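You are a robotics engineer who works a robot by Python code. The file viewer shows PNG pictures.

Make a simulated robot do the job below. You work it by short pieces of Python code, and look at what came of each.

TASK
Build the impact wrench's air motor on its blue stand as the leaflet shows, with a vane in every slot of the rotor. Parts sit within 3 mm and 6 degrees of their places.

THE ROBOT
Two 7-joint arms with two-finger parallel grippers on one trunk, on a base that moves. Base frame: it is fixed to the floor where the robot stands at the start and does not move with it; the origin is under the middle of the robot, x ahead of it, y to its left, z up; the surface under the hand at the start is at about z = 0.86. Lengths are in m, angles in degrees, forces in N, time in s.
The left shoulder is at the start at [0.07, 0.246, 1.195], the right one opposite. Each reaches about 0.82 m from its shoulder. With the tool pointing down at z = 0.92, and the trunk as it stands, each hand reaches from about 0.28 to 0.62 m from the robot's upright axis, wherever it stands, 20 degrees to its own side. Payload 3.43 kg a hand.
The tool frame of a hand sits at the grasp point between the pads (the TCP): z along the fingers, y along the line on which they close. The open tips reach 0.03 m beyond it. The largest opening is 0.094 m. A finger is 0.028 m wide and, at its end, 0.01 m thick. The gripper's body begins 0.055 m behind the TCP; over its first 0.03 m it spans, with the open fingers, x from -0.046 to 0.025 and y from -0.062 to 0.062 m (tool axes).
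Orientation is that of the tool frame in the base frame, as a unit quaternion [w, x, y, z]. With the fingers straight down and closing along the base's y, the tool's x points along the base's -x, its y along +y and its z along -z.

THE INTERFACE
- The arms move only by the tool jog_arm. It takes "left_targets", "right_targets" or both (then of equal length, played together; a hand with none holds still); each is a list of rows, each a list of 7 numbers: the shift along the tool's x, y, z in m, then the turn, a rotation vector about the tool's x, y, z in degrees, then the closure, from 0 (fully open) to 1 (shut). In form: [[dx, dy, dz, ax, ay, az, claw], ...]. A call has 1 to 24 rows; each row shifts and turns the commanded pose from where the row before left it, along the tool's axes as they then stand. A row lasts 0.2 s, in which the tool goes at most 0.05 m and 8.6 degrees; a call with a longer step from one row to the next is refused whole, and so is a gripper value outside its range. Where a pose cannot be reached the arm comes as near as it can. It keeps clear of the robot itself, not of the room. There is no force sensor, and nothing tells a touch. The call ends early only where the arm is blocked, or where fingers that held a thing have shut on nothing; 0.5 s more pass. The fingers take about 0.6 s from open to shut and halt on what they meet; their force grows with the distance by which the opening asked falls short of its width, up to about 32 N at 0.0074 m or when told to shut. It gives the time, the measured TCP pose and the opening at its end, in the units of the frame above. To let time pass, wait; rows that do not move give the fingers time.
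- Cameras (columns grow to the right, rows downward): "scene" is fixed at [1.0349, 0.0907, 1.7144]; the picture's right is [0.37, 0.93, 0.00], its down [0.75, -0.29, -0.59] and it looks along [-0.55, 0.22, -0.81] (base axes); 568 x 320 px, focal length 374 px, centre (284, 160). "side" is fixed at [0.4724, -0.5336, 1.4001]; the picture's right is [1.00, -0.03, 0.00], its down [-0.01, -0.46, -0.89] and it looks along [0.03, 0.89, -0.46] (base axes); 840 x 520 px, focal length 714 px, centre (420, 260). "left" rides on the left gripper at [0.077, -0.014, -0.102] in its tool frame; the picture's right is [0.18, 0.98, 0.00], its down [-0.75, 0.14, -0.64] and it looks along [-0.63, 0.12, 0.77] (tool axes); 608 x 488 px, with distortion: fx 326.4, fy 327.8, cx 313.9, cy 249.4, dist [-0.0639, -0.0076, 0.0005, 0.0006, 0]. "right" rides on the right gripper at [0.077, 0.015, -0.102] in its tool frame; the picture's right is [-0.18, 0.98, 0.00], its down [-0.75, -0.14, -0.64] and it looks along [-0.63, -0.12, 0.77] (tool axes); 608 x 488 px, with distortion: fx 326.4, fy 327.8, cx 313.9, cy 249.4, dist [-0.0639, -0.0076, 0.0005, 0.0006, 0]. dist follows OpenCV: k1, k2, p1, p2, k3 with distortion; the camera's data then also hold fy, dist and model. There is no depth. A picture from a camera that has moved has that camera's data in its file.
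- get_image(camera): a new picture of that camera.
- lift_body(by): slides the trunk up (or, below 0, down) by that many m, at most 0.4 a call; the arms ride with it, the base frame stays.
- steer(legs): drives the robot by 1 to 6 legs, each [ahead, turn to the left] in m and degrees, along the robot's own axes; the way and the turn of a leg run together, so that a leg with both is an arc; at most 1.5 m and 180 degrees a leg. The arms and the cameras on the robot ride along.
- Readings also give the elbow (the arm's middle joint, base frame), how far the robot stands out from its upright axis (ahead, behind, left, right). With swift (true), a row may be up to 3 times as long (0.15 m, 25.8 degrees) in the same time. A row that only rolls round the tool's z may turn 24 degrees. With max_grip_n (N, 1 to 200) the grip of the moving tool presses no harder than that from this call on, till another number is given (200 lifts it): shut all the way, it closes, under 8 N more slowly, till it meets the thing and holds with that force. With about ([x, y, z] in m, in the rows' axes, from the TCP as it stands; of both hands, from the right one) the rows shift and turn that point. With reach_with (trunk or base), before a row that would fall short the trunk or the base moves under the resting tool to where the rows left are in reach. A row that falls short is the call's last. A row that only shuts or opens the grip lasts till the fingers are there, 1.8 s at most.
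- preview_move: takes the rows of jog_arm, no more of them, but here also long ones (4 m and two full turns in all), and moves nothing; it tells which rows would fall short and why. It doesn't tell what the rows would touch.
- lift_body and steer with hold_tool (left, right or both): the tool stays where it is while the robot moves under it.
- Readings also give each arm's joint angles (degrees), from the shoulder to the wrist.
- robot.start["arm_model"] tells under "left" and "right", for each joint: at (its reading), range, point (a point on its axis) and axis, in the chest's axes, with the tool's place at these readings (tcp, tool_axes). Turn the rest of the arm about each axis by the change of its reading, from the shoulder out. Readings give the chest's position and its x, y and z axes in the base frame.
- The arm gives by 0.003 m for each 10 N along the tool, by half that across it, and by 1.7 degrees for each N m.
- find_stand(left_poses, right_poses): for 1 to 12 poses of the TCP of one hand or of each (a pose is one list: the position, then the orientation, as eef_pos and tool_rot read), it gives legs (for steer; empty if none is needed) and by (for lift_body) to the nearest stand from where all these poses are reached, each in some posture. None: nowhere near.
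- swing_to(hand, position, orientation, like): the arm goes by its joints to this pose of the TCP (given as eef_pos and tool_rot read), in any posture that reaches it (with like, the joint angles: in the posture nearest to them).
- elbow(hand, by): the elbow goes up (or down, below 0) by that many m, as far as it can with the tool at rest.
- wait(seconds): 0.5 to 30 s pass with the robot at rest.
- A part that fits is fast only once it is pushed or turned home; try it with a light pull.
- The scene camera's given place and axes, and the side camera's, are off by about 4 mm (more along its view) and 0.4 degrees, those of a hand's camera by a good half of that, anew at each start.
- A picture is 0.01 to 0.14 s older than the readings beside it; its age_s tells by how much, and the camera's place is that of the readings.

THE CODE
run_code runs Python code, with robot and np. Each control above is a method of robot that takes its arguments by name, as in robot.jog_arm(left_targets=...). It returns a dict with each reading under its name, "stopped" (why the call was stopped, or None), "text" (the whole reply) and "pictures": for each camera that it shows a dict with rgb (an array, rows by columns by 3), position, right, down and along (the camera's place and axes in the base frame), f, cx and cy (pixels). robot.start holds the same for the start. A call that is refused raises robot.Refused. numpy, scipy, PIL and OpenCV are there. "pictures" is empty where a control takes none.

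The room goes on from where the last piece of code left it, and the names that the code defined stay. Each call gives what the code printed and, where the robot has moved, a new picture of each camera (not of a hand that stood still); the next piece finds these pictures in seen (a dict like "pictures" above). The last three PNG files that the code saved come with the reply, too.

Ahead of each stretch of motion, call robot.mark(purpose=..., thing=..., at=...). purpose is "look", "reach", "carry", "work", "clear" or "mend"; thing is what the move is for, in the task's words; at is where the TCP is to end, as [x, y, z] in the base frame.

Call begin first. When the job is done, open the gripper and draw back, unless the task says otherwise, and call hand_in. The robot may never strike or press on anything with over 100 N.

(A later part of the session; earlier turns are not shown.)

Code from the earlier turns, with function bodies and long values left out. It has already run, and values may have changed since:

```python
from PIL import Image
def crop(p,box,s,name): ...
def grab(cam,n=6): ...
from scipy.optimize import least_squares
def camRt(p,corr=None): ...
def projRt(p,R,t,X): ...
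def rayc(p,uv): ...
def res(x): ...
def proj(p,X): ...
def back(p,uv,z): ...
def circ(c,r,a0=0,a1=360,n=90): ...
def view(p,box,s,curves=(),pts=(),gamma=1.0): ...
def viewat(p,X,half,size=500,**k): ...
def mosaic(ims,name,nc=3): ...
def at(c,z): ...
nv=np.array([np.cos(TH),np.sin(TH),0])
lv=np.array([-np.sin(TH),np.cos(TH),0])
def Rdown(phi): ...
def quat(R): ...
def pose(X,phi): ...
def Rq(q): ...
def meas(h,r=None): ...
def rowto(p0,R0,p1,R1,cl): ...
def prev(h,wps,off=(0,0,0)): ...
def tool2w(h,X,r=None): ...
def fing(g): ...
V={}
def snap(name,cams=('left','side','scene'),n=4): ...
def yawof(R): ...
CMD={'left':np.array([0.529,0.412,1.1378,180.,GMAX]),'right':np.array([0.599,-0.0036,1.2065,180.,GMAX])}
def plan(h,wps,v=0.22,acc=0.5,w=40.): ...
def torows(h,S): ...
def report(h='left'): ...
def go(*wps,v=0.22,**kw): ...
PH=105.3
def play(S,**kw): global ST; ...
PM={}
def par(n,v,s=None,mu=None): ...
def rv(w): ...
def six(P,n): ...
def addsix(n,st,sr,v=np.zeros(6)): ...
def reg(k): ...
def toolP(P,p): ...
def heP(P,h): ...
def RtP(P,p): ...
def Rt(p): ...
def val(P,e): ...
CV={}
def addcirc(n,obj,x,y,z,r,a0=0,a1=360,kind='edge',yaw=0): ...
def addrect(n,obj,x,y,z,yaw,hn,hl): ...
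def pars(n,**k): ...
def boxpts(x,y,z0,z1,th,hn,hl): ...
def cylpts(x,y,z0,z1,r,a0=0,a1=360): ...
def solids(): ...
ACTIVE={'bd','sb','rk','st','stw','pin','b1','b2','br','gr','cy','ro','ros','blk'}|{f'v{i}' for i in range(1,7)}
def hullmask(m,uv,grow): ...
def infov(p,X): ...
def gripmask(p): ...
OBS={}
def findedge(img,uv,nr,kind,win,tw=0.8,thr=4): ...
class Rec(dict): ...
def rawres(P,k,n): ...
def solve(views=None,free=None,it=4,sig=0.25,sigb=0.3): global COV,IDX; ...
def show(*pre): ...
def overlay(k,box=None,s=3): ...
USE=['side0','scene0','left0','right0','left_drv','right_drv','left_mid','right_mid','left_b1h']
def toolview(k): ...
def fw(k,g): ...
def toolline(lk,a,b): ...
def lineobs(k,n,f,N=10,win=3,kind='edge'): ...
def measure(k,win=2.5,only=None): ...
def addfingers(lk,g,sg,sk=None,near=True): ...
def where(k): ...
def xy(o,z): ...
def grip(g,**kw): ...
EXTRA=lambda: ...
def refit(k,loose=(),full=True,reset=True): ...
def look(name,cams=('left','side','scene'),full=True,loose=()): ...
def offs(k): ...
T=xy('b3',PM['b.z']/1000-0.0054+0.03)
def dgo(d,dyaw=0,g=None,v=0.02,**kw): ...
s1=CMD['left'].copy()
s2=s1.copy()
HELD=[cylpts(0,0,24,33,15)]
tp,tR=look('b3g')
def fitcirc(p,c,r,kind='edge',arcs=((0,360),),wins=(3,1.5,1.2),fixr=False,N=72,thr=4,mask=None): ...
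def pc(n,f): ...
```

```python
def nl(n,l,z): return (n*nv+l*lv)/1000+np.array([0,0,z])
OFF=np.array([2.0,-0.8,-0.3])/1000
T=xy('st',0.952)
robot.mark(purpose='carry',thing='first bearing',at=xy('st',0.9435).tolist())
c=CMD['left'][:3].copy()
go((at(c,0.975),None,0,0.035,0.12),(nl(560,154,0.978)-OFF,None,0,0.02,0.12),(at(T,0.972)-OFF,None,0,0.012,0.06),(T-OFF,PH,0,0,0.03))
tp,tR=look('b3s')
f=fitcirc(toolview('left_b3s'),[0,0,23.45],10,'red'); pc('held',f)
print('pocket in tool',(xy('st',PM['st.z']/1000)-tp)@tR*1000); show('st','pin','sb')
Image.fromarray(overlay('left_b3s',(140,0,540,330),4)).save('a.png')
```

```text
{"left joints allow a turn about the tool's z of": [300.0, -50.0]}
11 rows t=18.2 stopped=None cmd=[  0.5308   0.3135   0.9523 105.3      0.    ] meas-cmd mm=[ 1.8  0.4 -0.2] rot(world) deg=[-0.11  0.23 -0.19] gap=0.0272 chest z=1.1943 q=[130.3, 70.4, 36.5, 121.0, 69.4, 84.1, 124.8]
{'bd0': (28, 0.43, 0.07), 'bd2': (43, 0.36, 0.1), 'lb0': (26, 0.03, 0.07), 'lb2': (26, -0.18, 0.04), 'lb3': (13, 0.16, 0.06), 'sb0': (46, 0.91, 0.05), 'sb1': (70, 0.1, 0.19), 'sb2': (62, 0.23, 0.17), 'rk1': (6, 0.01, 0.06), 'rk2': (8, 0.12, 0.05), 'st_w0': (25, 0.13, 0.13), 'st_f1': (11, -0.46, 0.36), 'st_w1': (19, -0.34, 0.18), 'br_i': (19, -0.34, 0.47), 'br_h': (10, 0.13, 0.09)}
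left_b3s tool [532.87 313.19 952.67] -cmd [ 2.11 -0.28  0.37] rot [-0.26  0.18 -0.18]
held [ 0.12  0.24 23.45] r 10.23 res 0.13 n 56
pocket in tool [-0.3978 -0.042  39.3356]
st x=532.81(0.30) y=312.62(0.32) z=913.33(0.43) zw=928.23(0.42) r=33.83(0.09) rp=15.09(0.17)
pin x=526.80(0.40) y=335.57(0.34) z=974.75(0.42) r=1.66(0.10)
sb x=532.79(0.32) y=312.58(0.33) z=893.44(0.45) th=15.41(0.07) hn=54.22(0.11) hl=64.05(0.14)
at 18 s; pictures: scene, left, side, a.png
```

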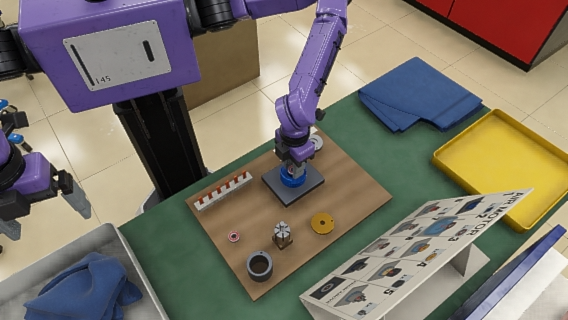

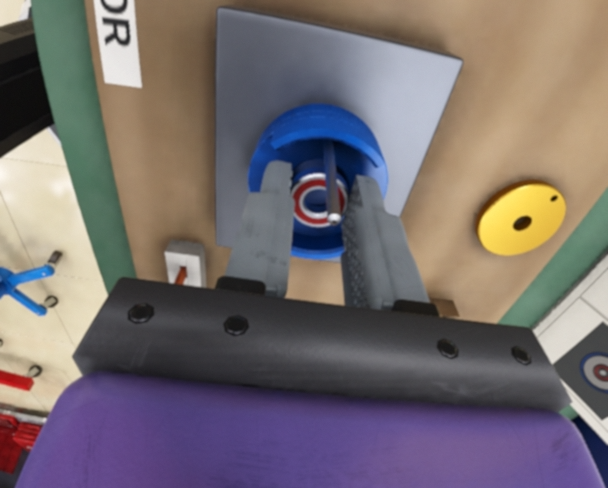

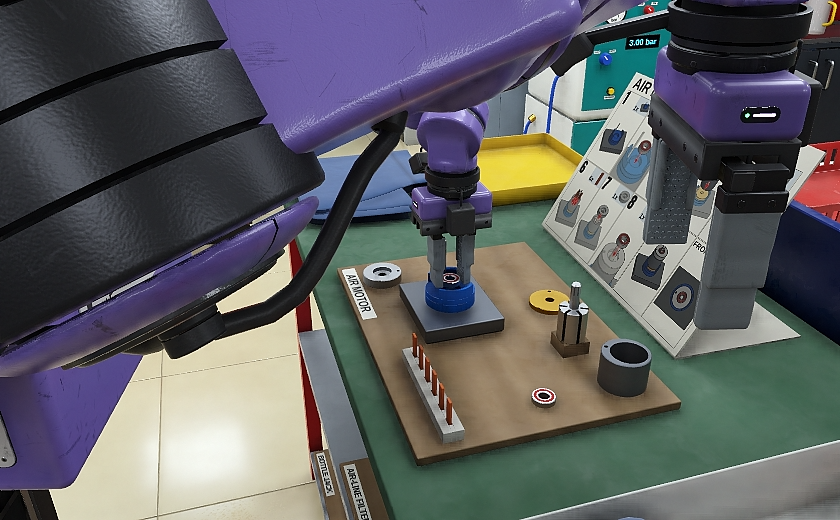

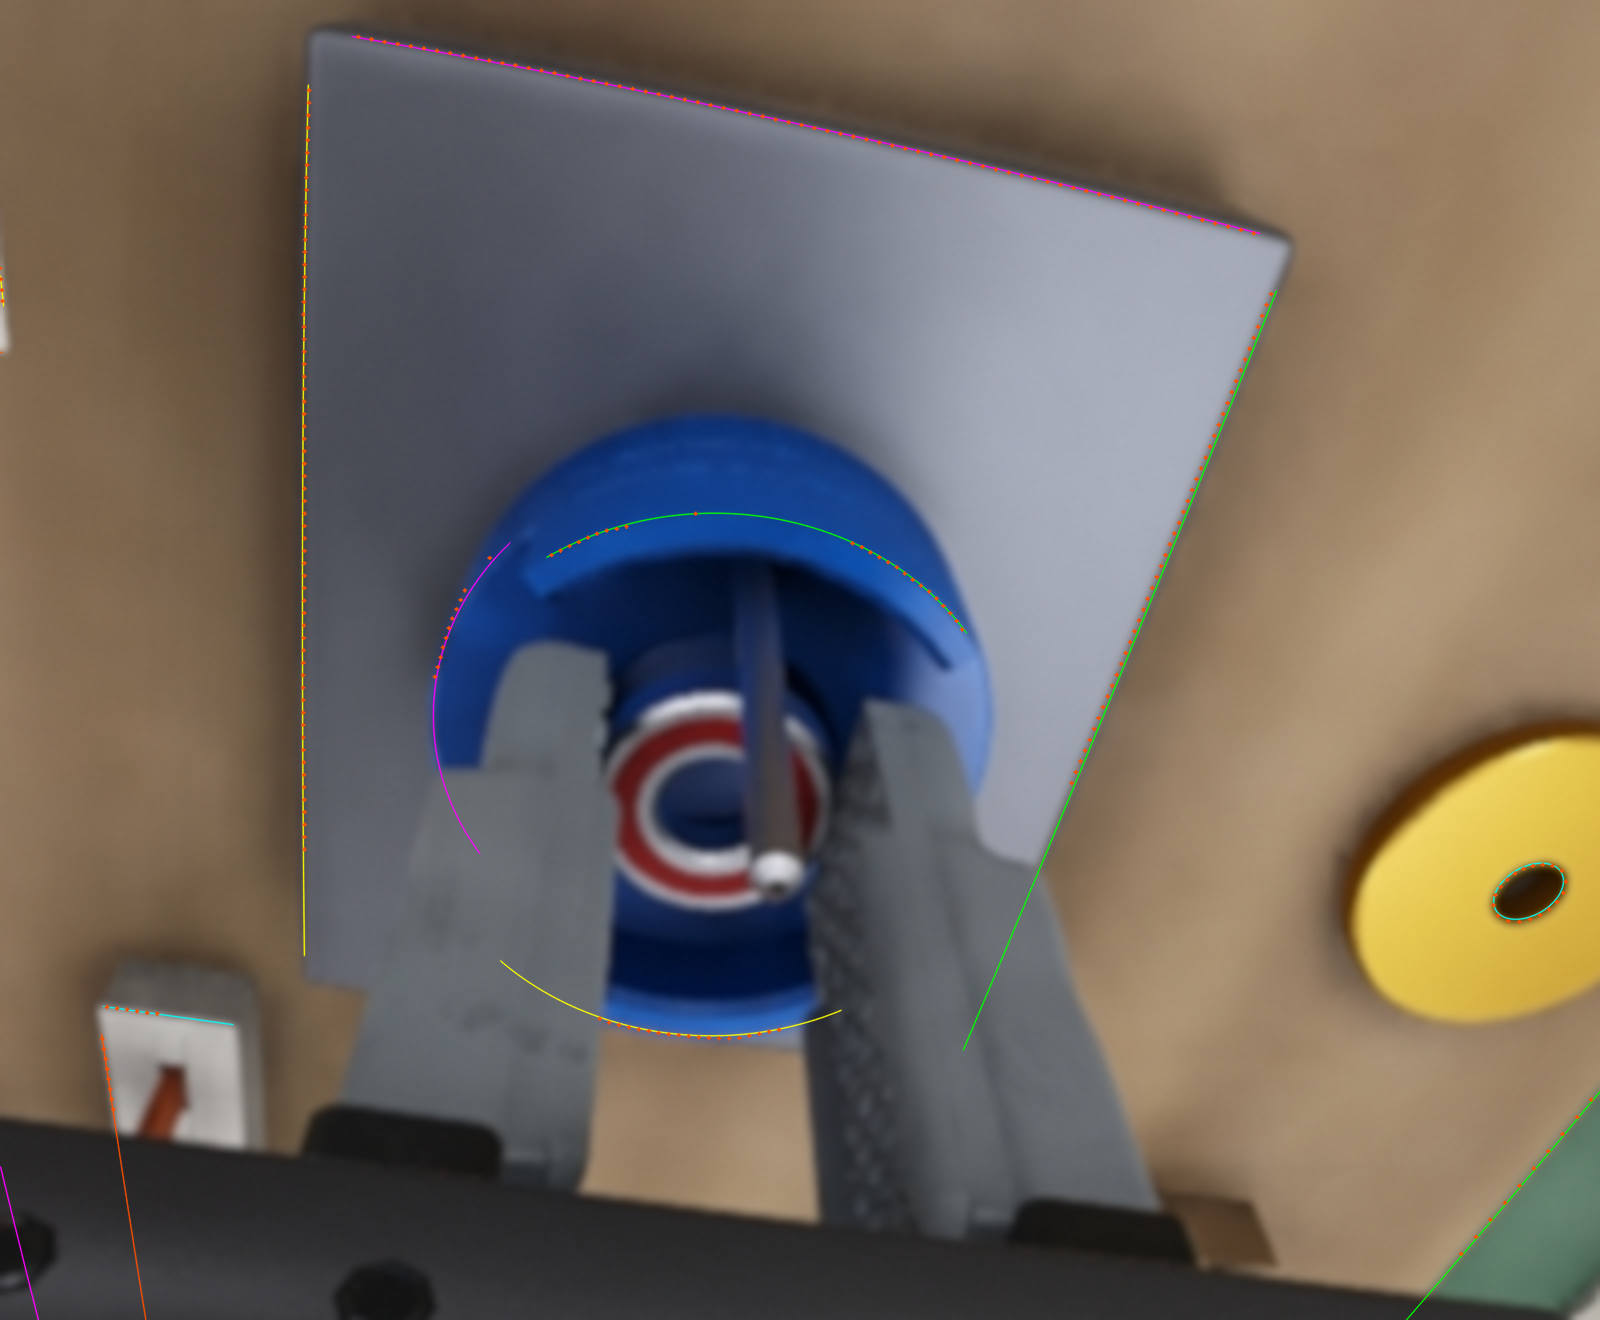

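```python
d=xy('st',PM['st.z']/1000)-(tp+tR@np.array([0.0001,0,0.0300])); print(d*1000)
dgo(d,v=0.012)
tp,tR=look('b3i')
f=fitcirc(toolview('left_b3i'),[0,0,23.45],10,'red'); pc('held',f)
print('pocket in tool',(xy('st',PM['st.z']/1000)-tp)@tR*1000)
mosaic([viewat(V['left_b3i'],xy('st',.915),0.04,800,gamma=0.7,curves=[circ(xy('st',PM['st.z']/1000),.015)]),viewat(V['side_b3i'],xy('st',0.92),0.05,800,gamma=0.7)],'a.png')
```

```text
[ 0.0599 -0.5338 -9.3335]
{"left joints allow a turn about the tool's z of": [300.0, -50.0]}
4 rows t=19.8 stopped=None cmd=[  0.5308   0.3129   0.943  105.3      0.    ] meas-cmd mm=[ 3.2 -1.6  0.9] rot(world) deg=[ 0.    0.   -0.19] gap=0.0272 chest z=1.1946 q=[128.7, 69.7, 36.5, 120.7, 69.1, 82.4, 126.0]
{'bd0': (25, 0.7, 0.07), 'bd2': (43, 0.31, 0.1), 'lb0': (27, -0.02, 0.07), 'lb2': (27, -0.09, 0.04), 'lb3': (14, 0.12, 0.08), 'sb0': (45, 1.05, 0.07), 'sb1': (70, 0.06, 0.19), 'sb2': (62, 0.23, 0.13), 'rk1': (6, -0.01, 0.07), 'st_f0': (6, -0.42, 0.05), 'st_w0': (36, 0.08, 0.14), 'st_f1': (11, -0.56, 0.3), 'st_w1': (19, 0.0, 0.19), 'br_i': (20, -0.1, 0.15), 'br_h': (10, 0.12, 0.11)}
left_b3i tool [532.93 312.26 944.03] -cmd [ 2.11 -0.67  1.06] rot [-0.08  0.06 -0.13]
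held [ 0.12  0.06 23.45] r 10.15 res 0.08 n 47
pocket in tool [ 0.4204  0.0758 30.729 ]
at 20 s; pictures: scene, left, side, a.png
```

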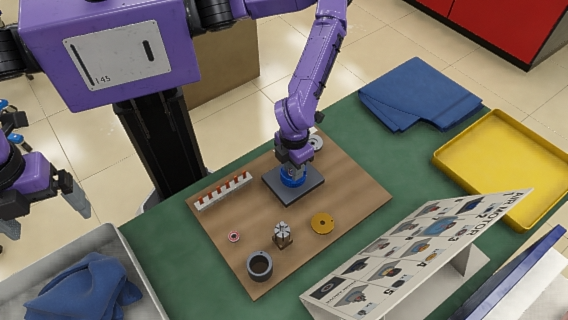

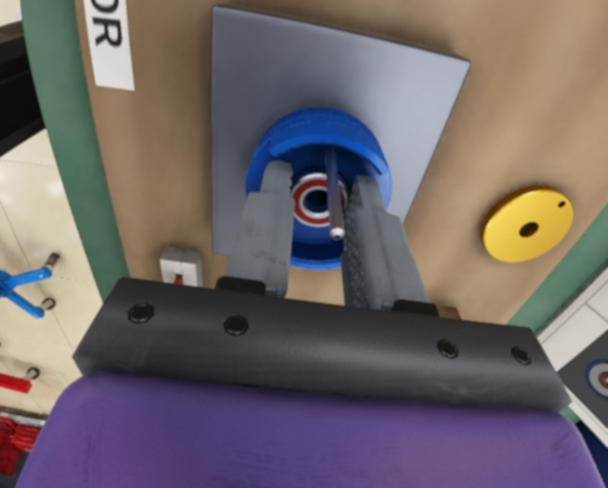

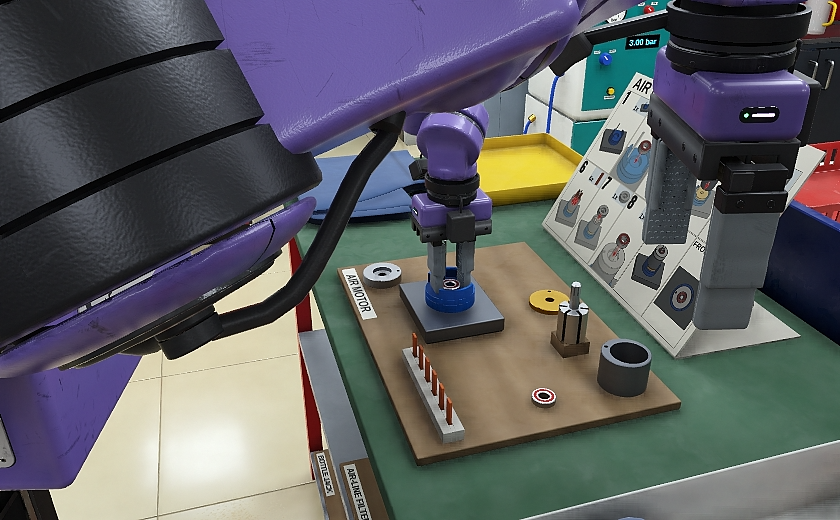

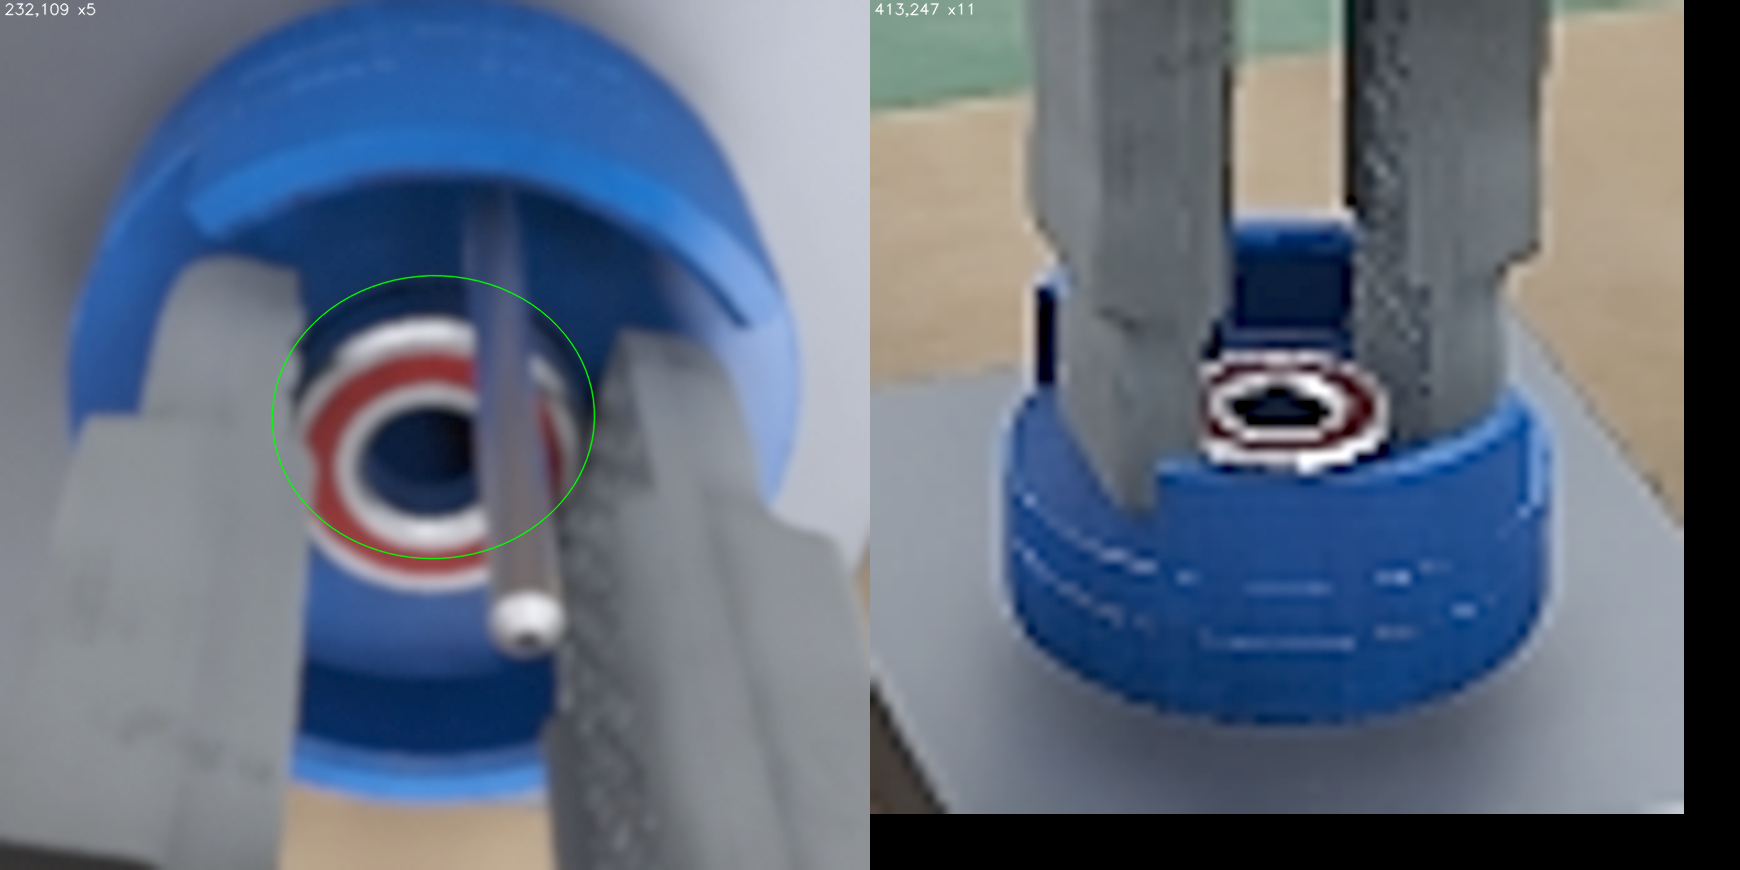

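```python
robot.mark(purpose='clear',thing='first bearing',at=xy('st',0.944).tolist())
grip(0.036)
tp,tR=look('b3o')
for z in(0,1,2):
    f=fitcirc(V['left_b3o'],xy('st',PM['st.z']/1000)*1000+[0,0,z],10,'red',arcs=((120,420),),wins=(5,3,1.5)); pc('bearing',f)
show('st')
mosaic([viewat(V['left_b3o'],xy('st',.915),0.04,800,gamma=0.7,curves=[circ(xy('st',PM['st.z']/1000),.010)]),viewat(V['side_b3o'],xy('st',0.92),0.05,800,gamma=0.7,curves=[circ(xy('st',PM['st.z']/1000),.010)])],'a.png')
```

```text
{"left joints allow a turn about the tool's z of": [300.0, -50.0]}
1 rows t=20.4 stopped=None cmd=[  0.5308   0.3129   0.943  105.3      0.036 ] meas-cmd mm=[ 3.1 -1.8  0.9] rot(world) deg=[ 0.    0.   -0.35] gap=0.0365 chest z=1.1946 q=[128.7, 69.7, 36.5, 120.7, 69.1, 82.4, 126.0]
{'bd0': (25, 0.78, 0.06), 'bd2': (43, 0.18, 0.09), 'lb0': (27, -0.05, 0.06), 'lb2': (27, -0.07, 0.04), 'lb3': (14, 0.12, 0.05), 'sb0': (44, 0.93, 0.06), 'sb1': (70, 0.0, 0.2), 'sb2': (51, 0.27, 0.15), 'st_w0': (33, 0.03, 0.12), 'st_w1': (30, 0.02, 0.2), 'br_o': (23, -1.22, 0.2), 'br_i': (20, 0.02, 0.08), 'br_h': (10, 0.2, 0.09)}
left_b3o tool [532.93 312.15 944.03] -cmd [ 2.11 -0.78  1.06] rot [-0.1   0.06 -0.21]
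bearing [533.61 312.17 913.31] r 10.55 res 0.209 n 51
bearing [533.01 312.42 914.31] r 10.14 res 0.069 n 46
bearing [532.74 312.94 915.31] r 10.06 res 0.069 n 46
st x=532.89(0.27) y=312.69(0.30) z=913.31(0.42) zw=928.20(0.40) r=33.87(0.07) rp=15.10(0.17)
at 20 s; pictures: scene, left, side, a.png
```

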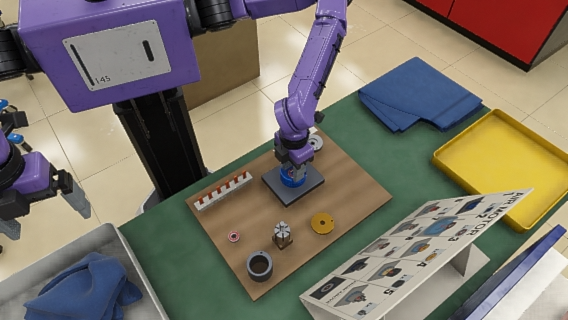

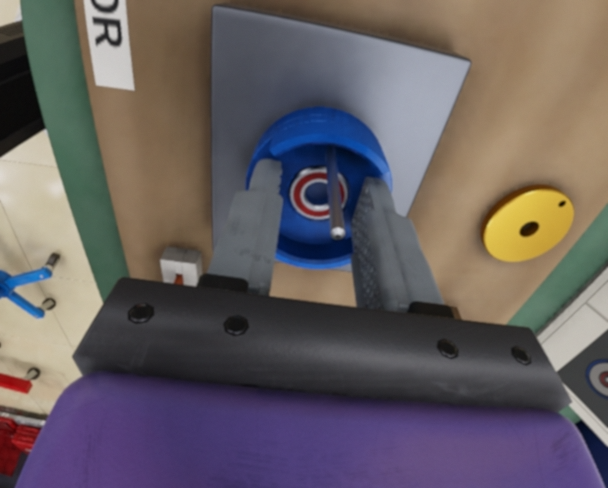

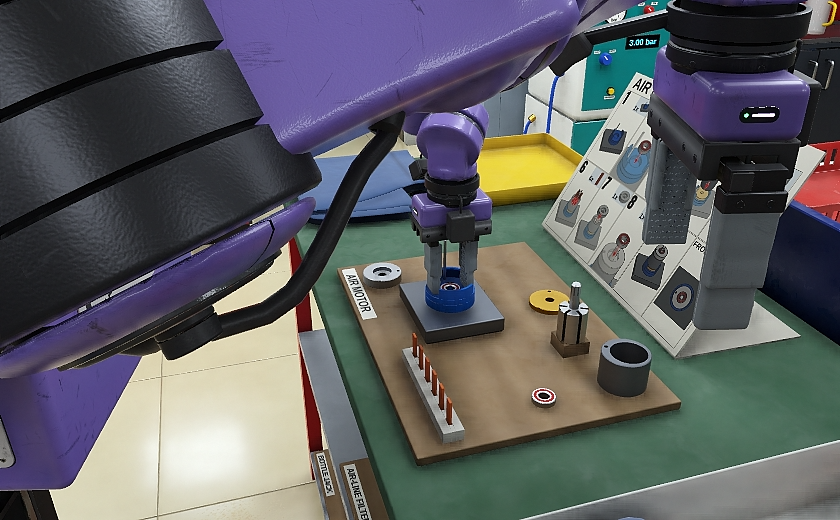

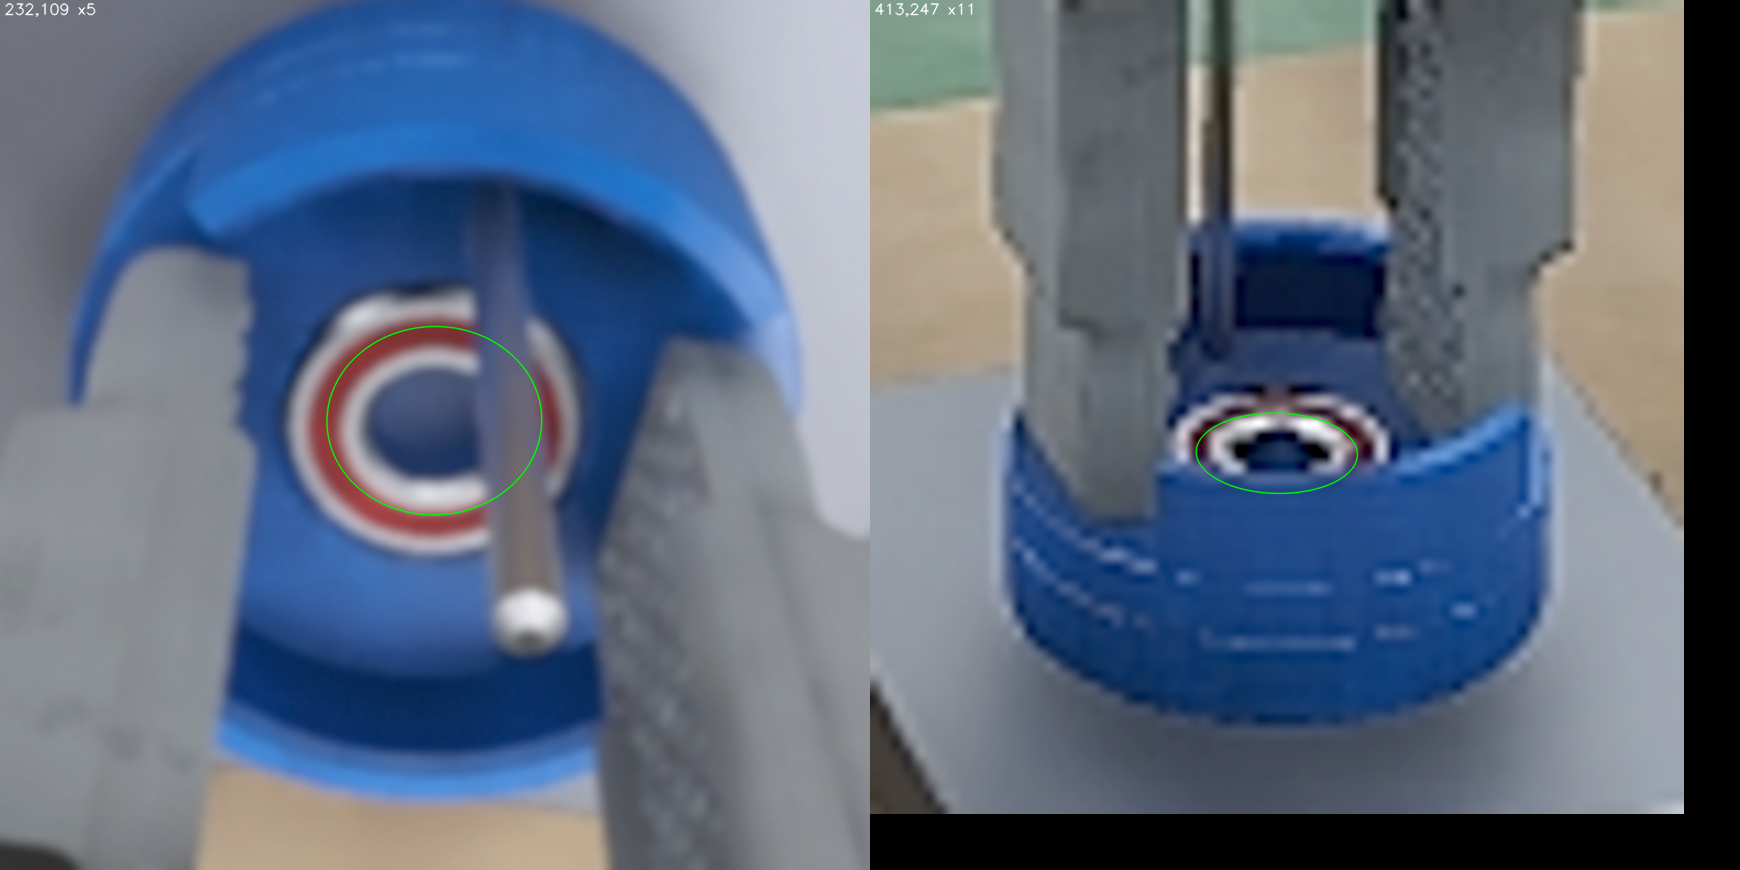

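```python
p=V['side_b3o']
for nm,uvp in(('seam1',(1300,588)),('seam2',(1290,644)),('base',(1280,722))):
    uv=np.array([413+(uvp[0]-870)/11,247+uvp[1]/11]); zs=np.arange(885,930,0.05)/1000
    dd=np.array([np.linalg.norm(back(p,uv,z)-xy('st',z)) for z in zs]); print(nm,zs[np.argmin(np.abs(dd-0.034)+(np.array([back(p,uv,z)[1] for z in zs])>0.3127))])
for z in(913.5,914.5,915.5):
    pc('side',fitcirc(V['side_b3o'],at(xy('st',0)*1000,z),10,'red',arcs=((-10,190),),wins=(1.5,1.2),fixr=True))
    pc('hand',fitcirc(V['left_b3o'],at(xy('st',0)*1000,z),10.1,'red',arcs=((100,320),),wins=(2,1.2),fixr=True))
for z in(880,881):
    pc('side b3',fitcirc(V['side_b3h'],at(xy('b3',0)*1000,z),10,'red',arcs=((-10,190),),wins=(1.5,1.2),fixr=True))
    pc('hand b3',fitcirc(V['left_b3d'],at(xy('b3',0)*1000,z),10.1,'red',arcs=((100,320),),wins=(2,1.2),fixr=True))
show('b','lb','sb','st','br','gr')
```

```text
seam1 0.9140999999999735
seam2 0.9062499999999807
base 0.8951999999999907
side [533.44 313.29 913.5 ] r 10.0 res 0.159 n 40
hand [533.14 311.96 913.5 ] r 10.1 res 0.08 n 44
side [533.31 311.54 914.5 ] r 10.0 res 0.161 n 40
hand [532.95 312.51 914.5 ] r 10.1 res 0.047 n 44
side [533.19 309.79 915.5 ] r 10.0 res 0.16 n 40
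hand [532.76 313.06 915.5 ] r 10.1 res 0.078 n 44
side b3 [433.39 319.45 880.  ] r 10.0 res 0.048 n 26
hand b3 [433.39 317.65 880.  ] r 10.1 res 0.049 n 44
side b3 [433.46 317.77 881.  ] r 10.0 res 0.058 n 26
hand b3 [433.21 318.2  881.  ] r 10.1 res 0.028 n 44
b rr=10.04(0.08) z=880.77(0.43)
lb x=402.94(0.27) y=375.20(0.33) z=873.13(0.46) hn=10.10(0.04) hl=75.06(0.20)
sb x=532.80(0.28) y=312.63(0.31) z=893.44(0.43) th=15.41(0.06) hn=54.13(0.11) hl=64.08(0.13)
st x=532.89(0.27) y=312.69(0.30) z=913.31(0.42) zw=928.20(0.40) r=33.87(0.07) rp=15.10(0.17)
br x=676.06(0.41) y=332.62(0.38) z=879.70(0.43) r=26.82(0.21) ri=5.96(0.10) hx=679.72(0.42) hy=356.26(0.38) rh=2.03(0.12)
gr x=437.60(0.27) y=413.01(0.30) z=886.05(0.44) r=28.34(0.07) ri=6.30(20.00) zi=878.00(20.00) rp=14.50(20.00) hx=461.64(0.27) hy=414.12(0.30) rh=2.19(0.05)
at 20 s; pictures: none, as the robot has not moved
```

```python
for n in('br_o','cy_o'):
    CV.pop(n)
    for key in [q for q in OBS if q[1]==n]: OBS.pop(key)
solve(it=2)
print([back(V['side0'],np.array(u),0.861)@nv for u in[(541.5,225),(675.5,357.5)]])
def holeyaw(o): return np.degrees(np.arctan2(PM[o+'.hy']-PM[o+'.y'],PM[o+'.hx']-PM[o+'.x']))
ph=holeyaw('br'); print(ph)
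HELD=[]; OFF=np.array([2.1,-0.5,0.4])/1000
robot.mark(purpose='reach',thing='brass end plate',at=xy('br',0.905).tolist())
c=CMD['left'][:3].copy()
go((at(c,0.98)-0.003*lv,None,None,0.015,0.06),(nl(660,148,0.985)-OFF,PH-4,0.05,0.03,0.16),(xy('br',0.97)-OFF,ph,0.078,0.04,0.16),(xy('br',0.922)-OFF,ph,0.078,0,0.08))
CV.pop('st_p_',None)
tp,tR=look('brh',loose=('br.x','br.y','br.hx','br.hy'))
show('br'); print(holeyaw('br'))
Image.fromarray(overlay('left_brh',(0,0,608,340),3)).save('a.png')
```

```text
[np.float64(0.8571249423260319), np.float64(0.846443253386821)]
81.23468551572931
{"left joints allow a turn about the tool's z of": [250.0, -80.0]}
10 rows t=23.2 stopped=None cmd=[ 0.6741  0.3331  0.9216 81.2347  0.078 ] meas-cmd mm=[ 3.6 -1.2  0.7] rot(world) deg=[0.   0.   0.01] gap=0.0785 chest z=1.1946 q=[110.1, 46.8, 46.4, 82.8, 87.6, 75.9, 86.3]
{'bd0': (22, 0.08, 0.12), 'sb1': (11, 1.13, 0.08), 'st_p': (22, 0.32, 0.57), 'st_f0': (26, 0.12, 0.07), 'br_i': (28, -0.41, 0.06), 'br_h': (11, -0.21, 0.08)}
left_brh tool [677.21 331.59 922.54] -cmd [ 3.08 -1.55  0.94] rot [-0.06  0.1   0.14]
br x=676.52(0.36) y=332.69(0.35) z=880.16(0.42) r=29.00(20.00) ri=5.97(0.09) hx=680.17(0.37) hy=356.28(0.36) rh=2.07(0.10)
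81.1948022728293
at 23 s; pictures: scene, left, side, a.png
```

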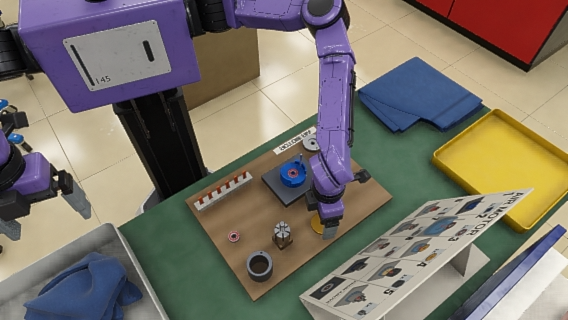

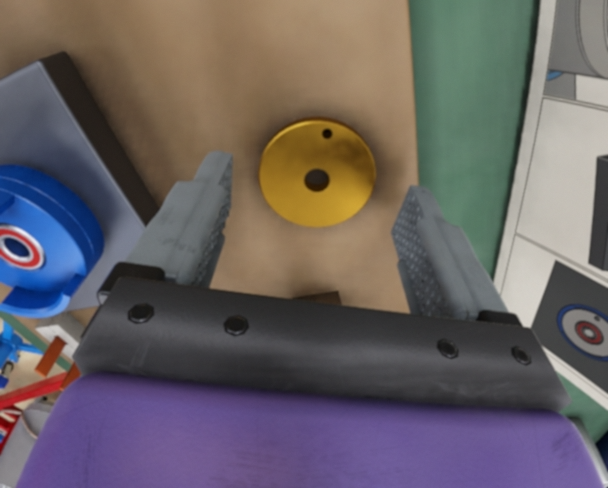

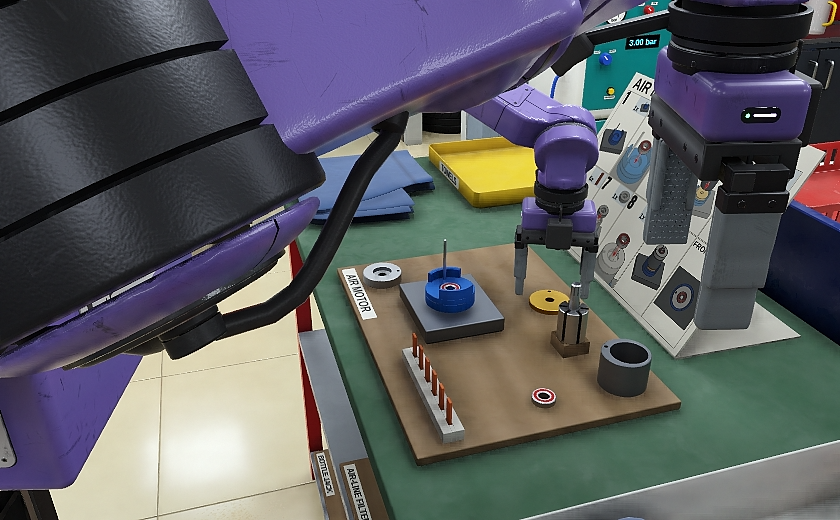

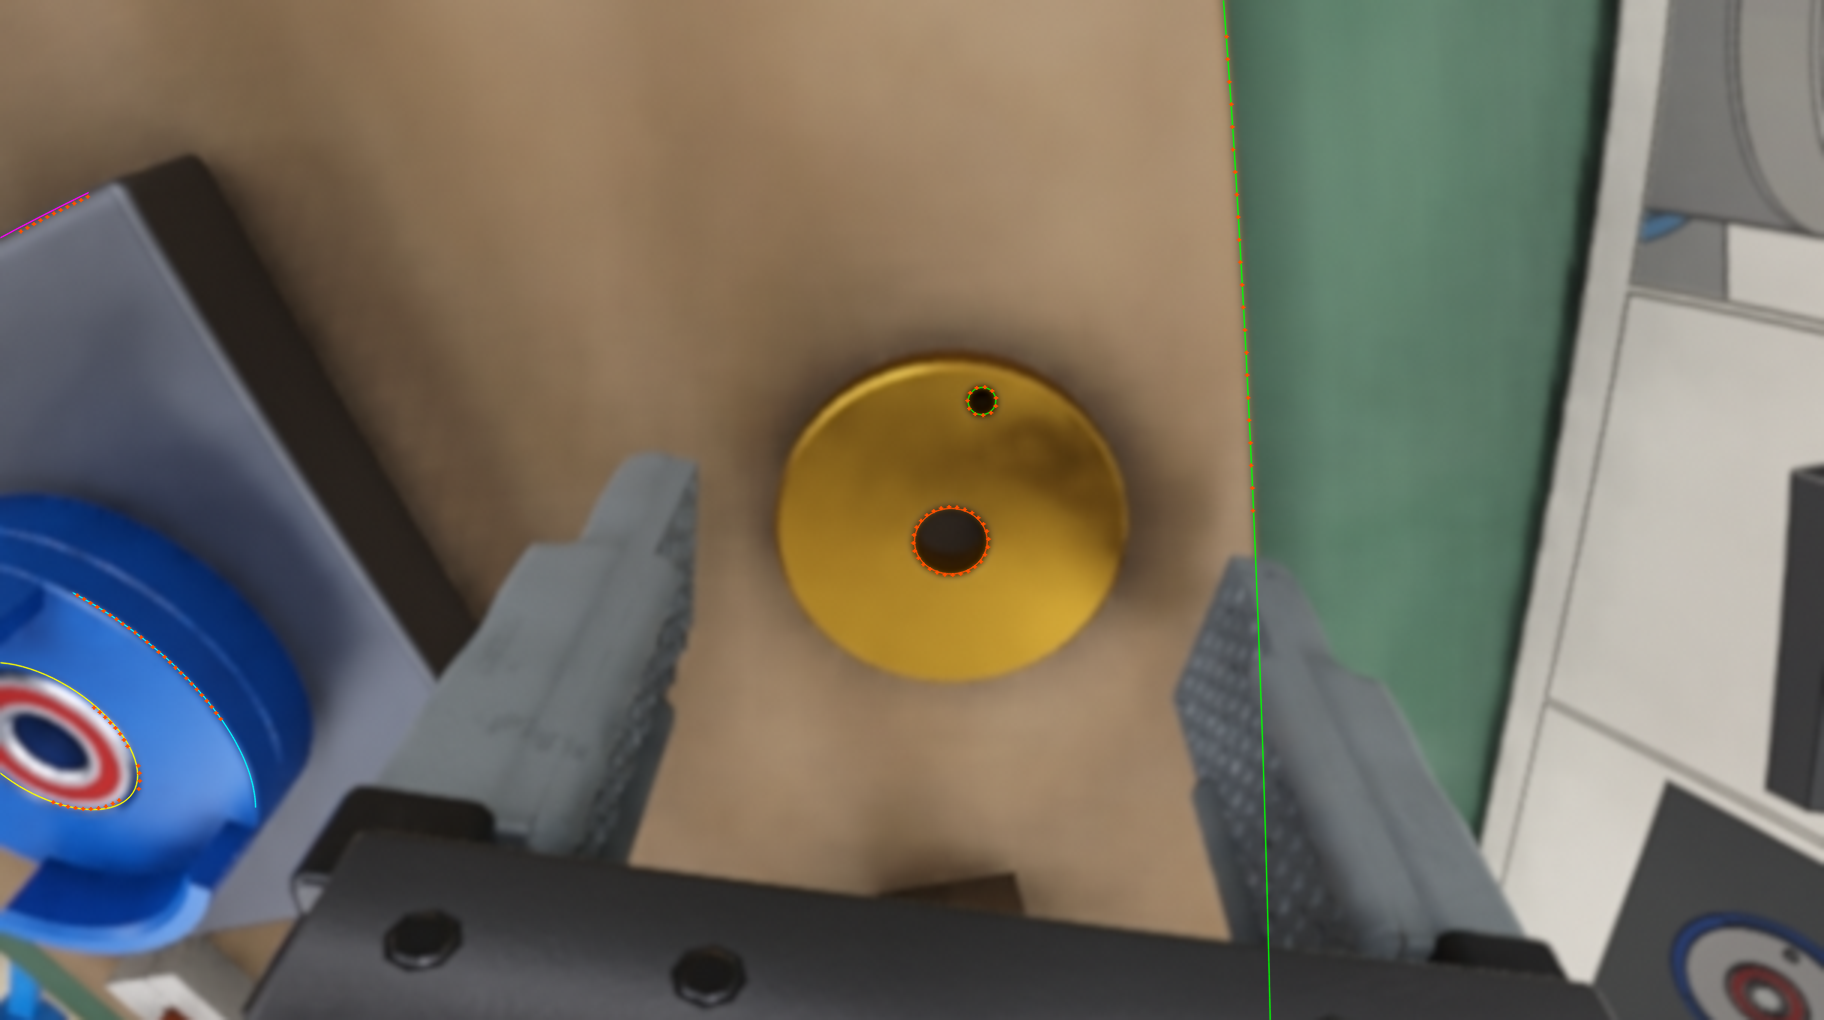

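```python
OBS.pop(('left_brh','st_p'),None); CV['st_p']=('st_empty',)+CV['st_p'][1:]
for k in USE[:9]: V[k]['act'].add('st_empty')
T=xy('br',0.9042)
go((T-offs('left_brh'),ph-0.15,0.074),v=0.03)
tp,tR=look('brd',('left',),loose=('br.x','br.y','br.hx','br.hy'))
b=(xy('br',PM['br.z']/1000)-tp)@tR*1000; print('brass in tool',b)
assert 22.8<b[2]<25.3 and np.hypot(*b[:2])<1.5
grip(0,max_grip_n=25)
ACTIVE.discard('br'); HELD=[cylpts(0,0,23,32,30)]
tp,tR=look('brg')
zb=tp[2]*1000-PM['br.z']
f1=fitcirc(toolview('left_brg'),[0,0,zb],6,'dark'); f2=fitcirc(toolview('left_brg'),f1['c']+[24,0,0],2.1,'dark',wins=(2,1.5,1.2)); pc('c',f1); pc('h',f2)
mosaic([viewat(toolview('left_brg'),[0,0,.025],0.04,800,pts=[f1['m'],f2['m']]),viewat(V['side_brg'],xy('br',0.88),0.05,800)],'a.png')
```

```text
{"left joints allow a turn about the tool's z of": [250.0, -80.0]}
4 rows t=24.5 stopped=None cmd=[ 0.6734  0.3342  0.9033 81.0847  0.074 ] meas-cmd mm=[ 1.7 -2.2  0.4] rot(world) deg=[0.09 0.07 0.16] gap=0.0758 chest z=1.1946 q=[107.7, 46.7, 46.4, 82.2, 87.6, 73.5, 87.2]
{'bd0': (22, -0.09, 0.08), 'sb0': (43, -0.14, 0.06), 'br_i': (30, -0.53, 0.08), 'br_h': (12, -0.29, 0.1)}
left_brd tool [674.94 333.59 904.3 ] -cmd [ 1.51 -0.65  1.04] rot [-0.07  0.2   0.17]
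brass in tool [-0.7494  1.7527 24.0036]
Traceback (most recent call last):
  File "code25", line 8, in <module>
    assert 22.8<b[2]<25.3 and np.hypot(*b[:2])<1.5
           ^^^^^^^^^^^^^^^^^^^^^^^^^^^^^^^^^^^^^^^
AssertionError
at 24 s; pictures: scene, left, side
```

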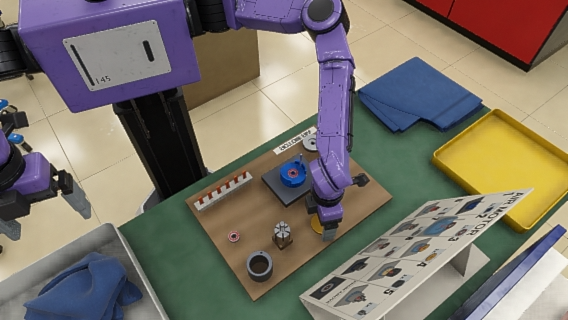

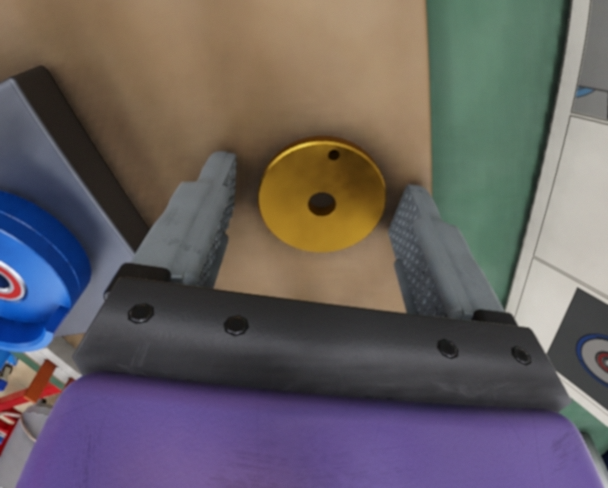

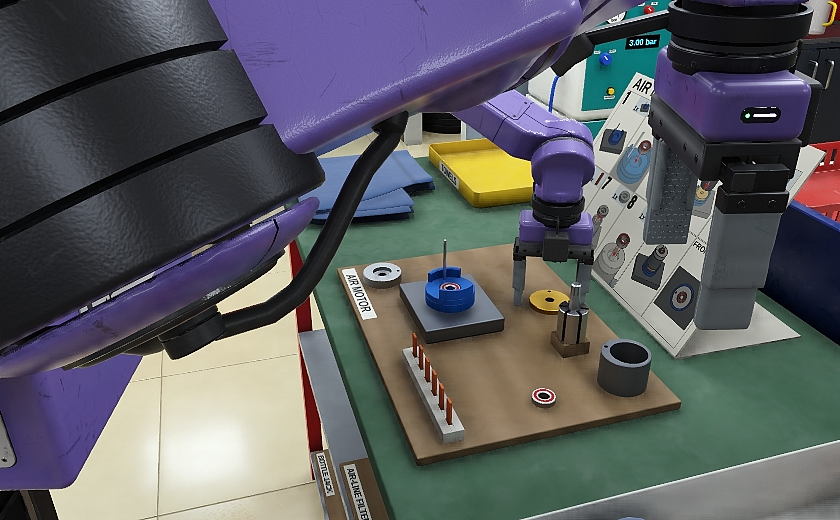

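```python
def closeon(d,g1,F,dyaw=0):
    s1=CMD['left'].copy(); s1[:3]+=d; s1[3]+=dyaw; s1[4]=g1; s2=s1.copy(); s2[4]=0
    play(np.array([s1,s2]),max_grip_n=F)
d=tR@np.array([b[0],b[1],0])/1000; print(d*1000)
closeon(d,0.068,25)
ACTIVE.discard('br'); HELD=[cylpts(0,0,23,32,30)]
tp,tR=look('brg')
zb=tp[2]*1000-PM['br.z']
f1=fitcirc(toolview('left_brg'),[0,0,zb],6,'dark'); f2=fitcirc(toolview('left_brg'),f1['c']+[24,0,0],2.1,'dark',wins=(2,1.5,1.2)); pc('c',f1); pc('h',f2)
mosaic([viewat(toolview('left_brg'),[0,0,.025],0.04,800,pts=[f1['m'],f2['m']]),viewat(V['side_brg'],xy('br',0.88),0.05,800)],'a.png')
```

```text
[ 1.6184 -1.0071 -0.0043]
{"left joints allow a turn about the tool's z of": [250.0, -80.0]}
2 rows t=25.3 stopped=None cmd=[ 0.6751  0.3332  0.9033 81.0847  0.    ] meas-cmd mm=[ 1.2 -0.4  0.9] rot(world) deg=[0.   0.   0.16] gap=0.0573 chest z=1.1946 q=[107.6, 46.4, 46.5, 81.9, 87.7, 73.5, 87.2]
{'bd0': (25, -0.35, 0.1), 'sb0': (47, -0.64, 0.07), 'st_f0': (38, 1.09, 0.19), 'st_w1': (19, -0.73, 0.31)}
left_brg tool [676.58 332.62 904.34] -cmd [ 1.53 -0.61  1.09] rot [-0.05  0.11  0.24]
c [ 0.05  0.05 24.17] r 6.23 res 0.028 n 72
h [23.96  0.08 24.17] r 2.26 res 0.06 n 72
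at 25 s; pictures: scene, left, side, a.png
```

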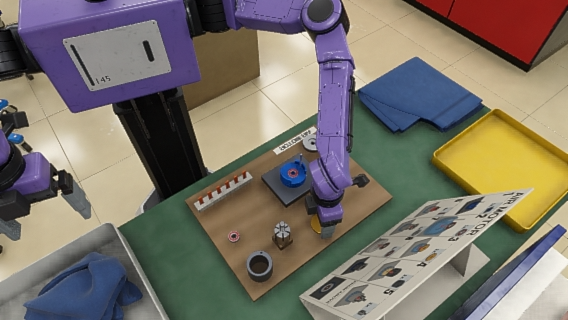

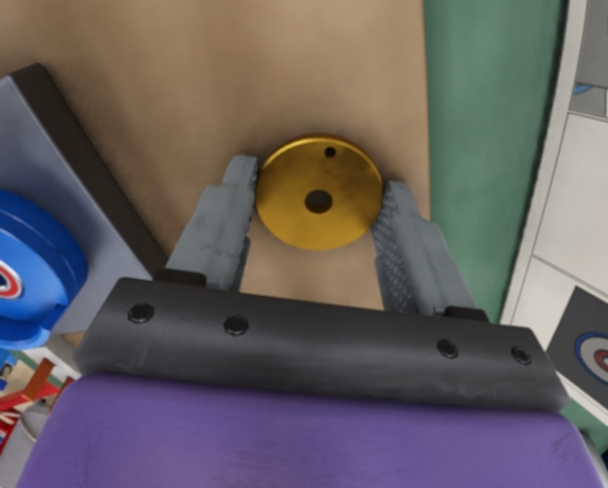

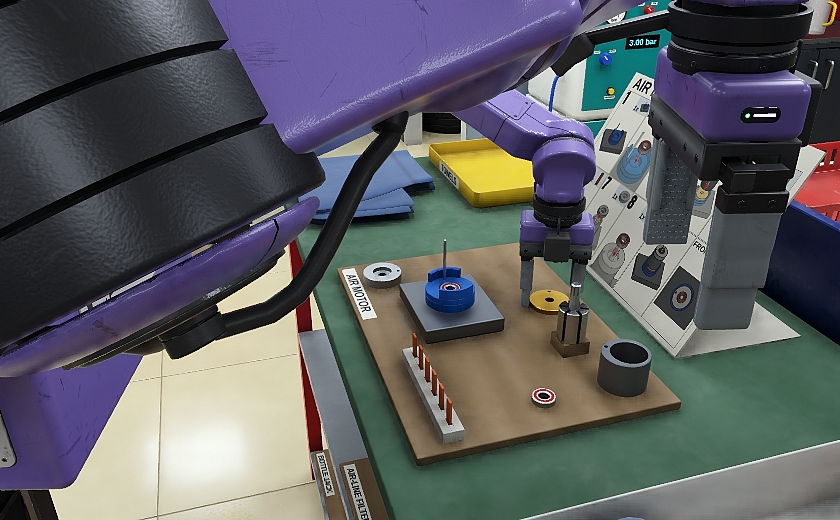

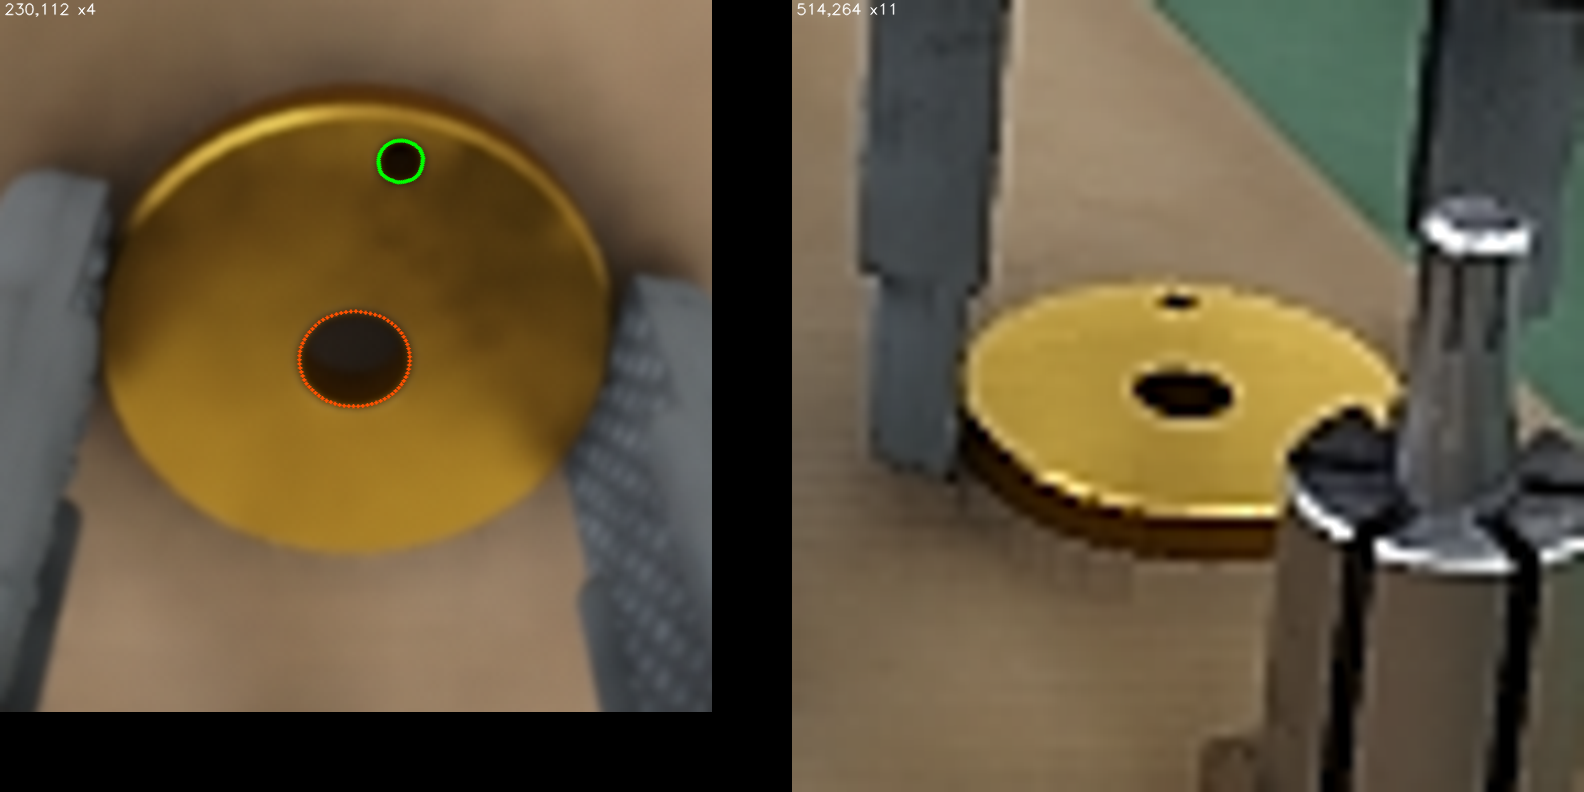

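```python
def pinpos(z): 
    a=np.radians(PM['sb.th']+90); return xy('st',z)+0.024*np.array([np.cos(a),np.sin(a),0])
PH=PM['sb.th']+90; print(PH,pinpos(0.975)); show('pin')
OFF=np.array([2.0,-0.5,0.7])/1000
robot.mark(purpose='carry',thing='brass end plate',at=xy('st',0.9453).tolist())
c=CMD['left'][:3].copy()
go((at(c,1.03),CMD['left'][3]+8,0,0.06,0.16),(xy('st',1.03)-OFF,PH+0.15,0,0.014,0.14),(xy('st',1.011)-OFF,PH+0.15,0,0,0.03))
tp,tR=look('brs')
f1=fitcirc(toolview('left_brs'),[0,0,zb],6,'dark'); f2=fitcirc(toolview('left_brs'),f1['c']+[24,0,0],2.1,'dark',wins=(2,1.5,1.2)); pc('c',f1); pc('h',f2)
print('pin in tool',(pinpos(0.9755)-tp)@tR*1000,'centre',(xy('st',0.9755)-tp)@tR*1000)
def pincur(): return [circ(pinpos(z),0.00175) for z in(0.93,0.95,0.973)]+[np.array([pinpos(0.914),pinpos(0.9755)])]
mosaic([viewat(V['left_brs'],xy('st',.96),0.05,800,curves=pincur()),viewat(V['side_brs'],xy('st',0.96),0.06,800,curves=pincur()),viewat(V['left_b3o'],pinpos(.955),0.02,800,curves=pincur()),viewat(V['left_b3h'],pinpos(.955),0.035,800,curves=pincur())],'a.png',2)
```

```text
105.40979790079044 [0.5269 0.3356 0.975 ]
pin x=527.29(0.34) y=335.53(0.30) z=974.64(0.40) r=1.66(0.10)
{"left joints allow a turn about the tool's z of": [290.0, -50.0]}
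11 rows t=28.1 stopped=None cmd=[  0.5312   0.313    1.0103 105.5598   0.    ] meas-cmd mm=[ 4.2 -0.4 -1.4] rot(world) deg=[ 0.09 -0.07  0.04] gap=0.0573 chest z=1.1946 q=[139.2, 70.7, 37.1, 121.7, 71.6, 93.5, 120.6]
{'bd0': (39, -0.09, 0.06), 'bd2': (35, 0.06, 0.11), 'lb0': (18, 0.0, 0.06), 'lb2': (17, -0.3, 0.06), 'lb3': (11, -0.07, 0.04), 'sb0': (48, 0.19, 0.06), 'sb1': (59, -0.01, 0.12), 'sb2': (53, 0.07, 0.11), 'st_f0': (9, -0.65, 0.28), 'st_w0': (32, 0.15, 0.1), 'st_f1': (20, -0.09, 0.45)}
left_brs tool [ 534.93  312.2  1010.68] -cmd [ 3.68 -0.8   0.38] rot [0.09 0.04 0.16]
c [ 0.09  0.03 24.17] r 6.22 res 0.074 n 71
h [24.09  0.08 24.17] r 2.38 res 0.096 n 47
pin in tool [24.6825 -1.3626 35.2264] centre [ 0.6829 -1.4942 35.1856]
at 28 s; pictures: scene, left, side, a.png
```

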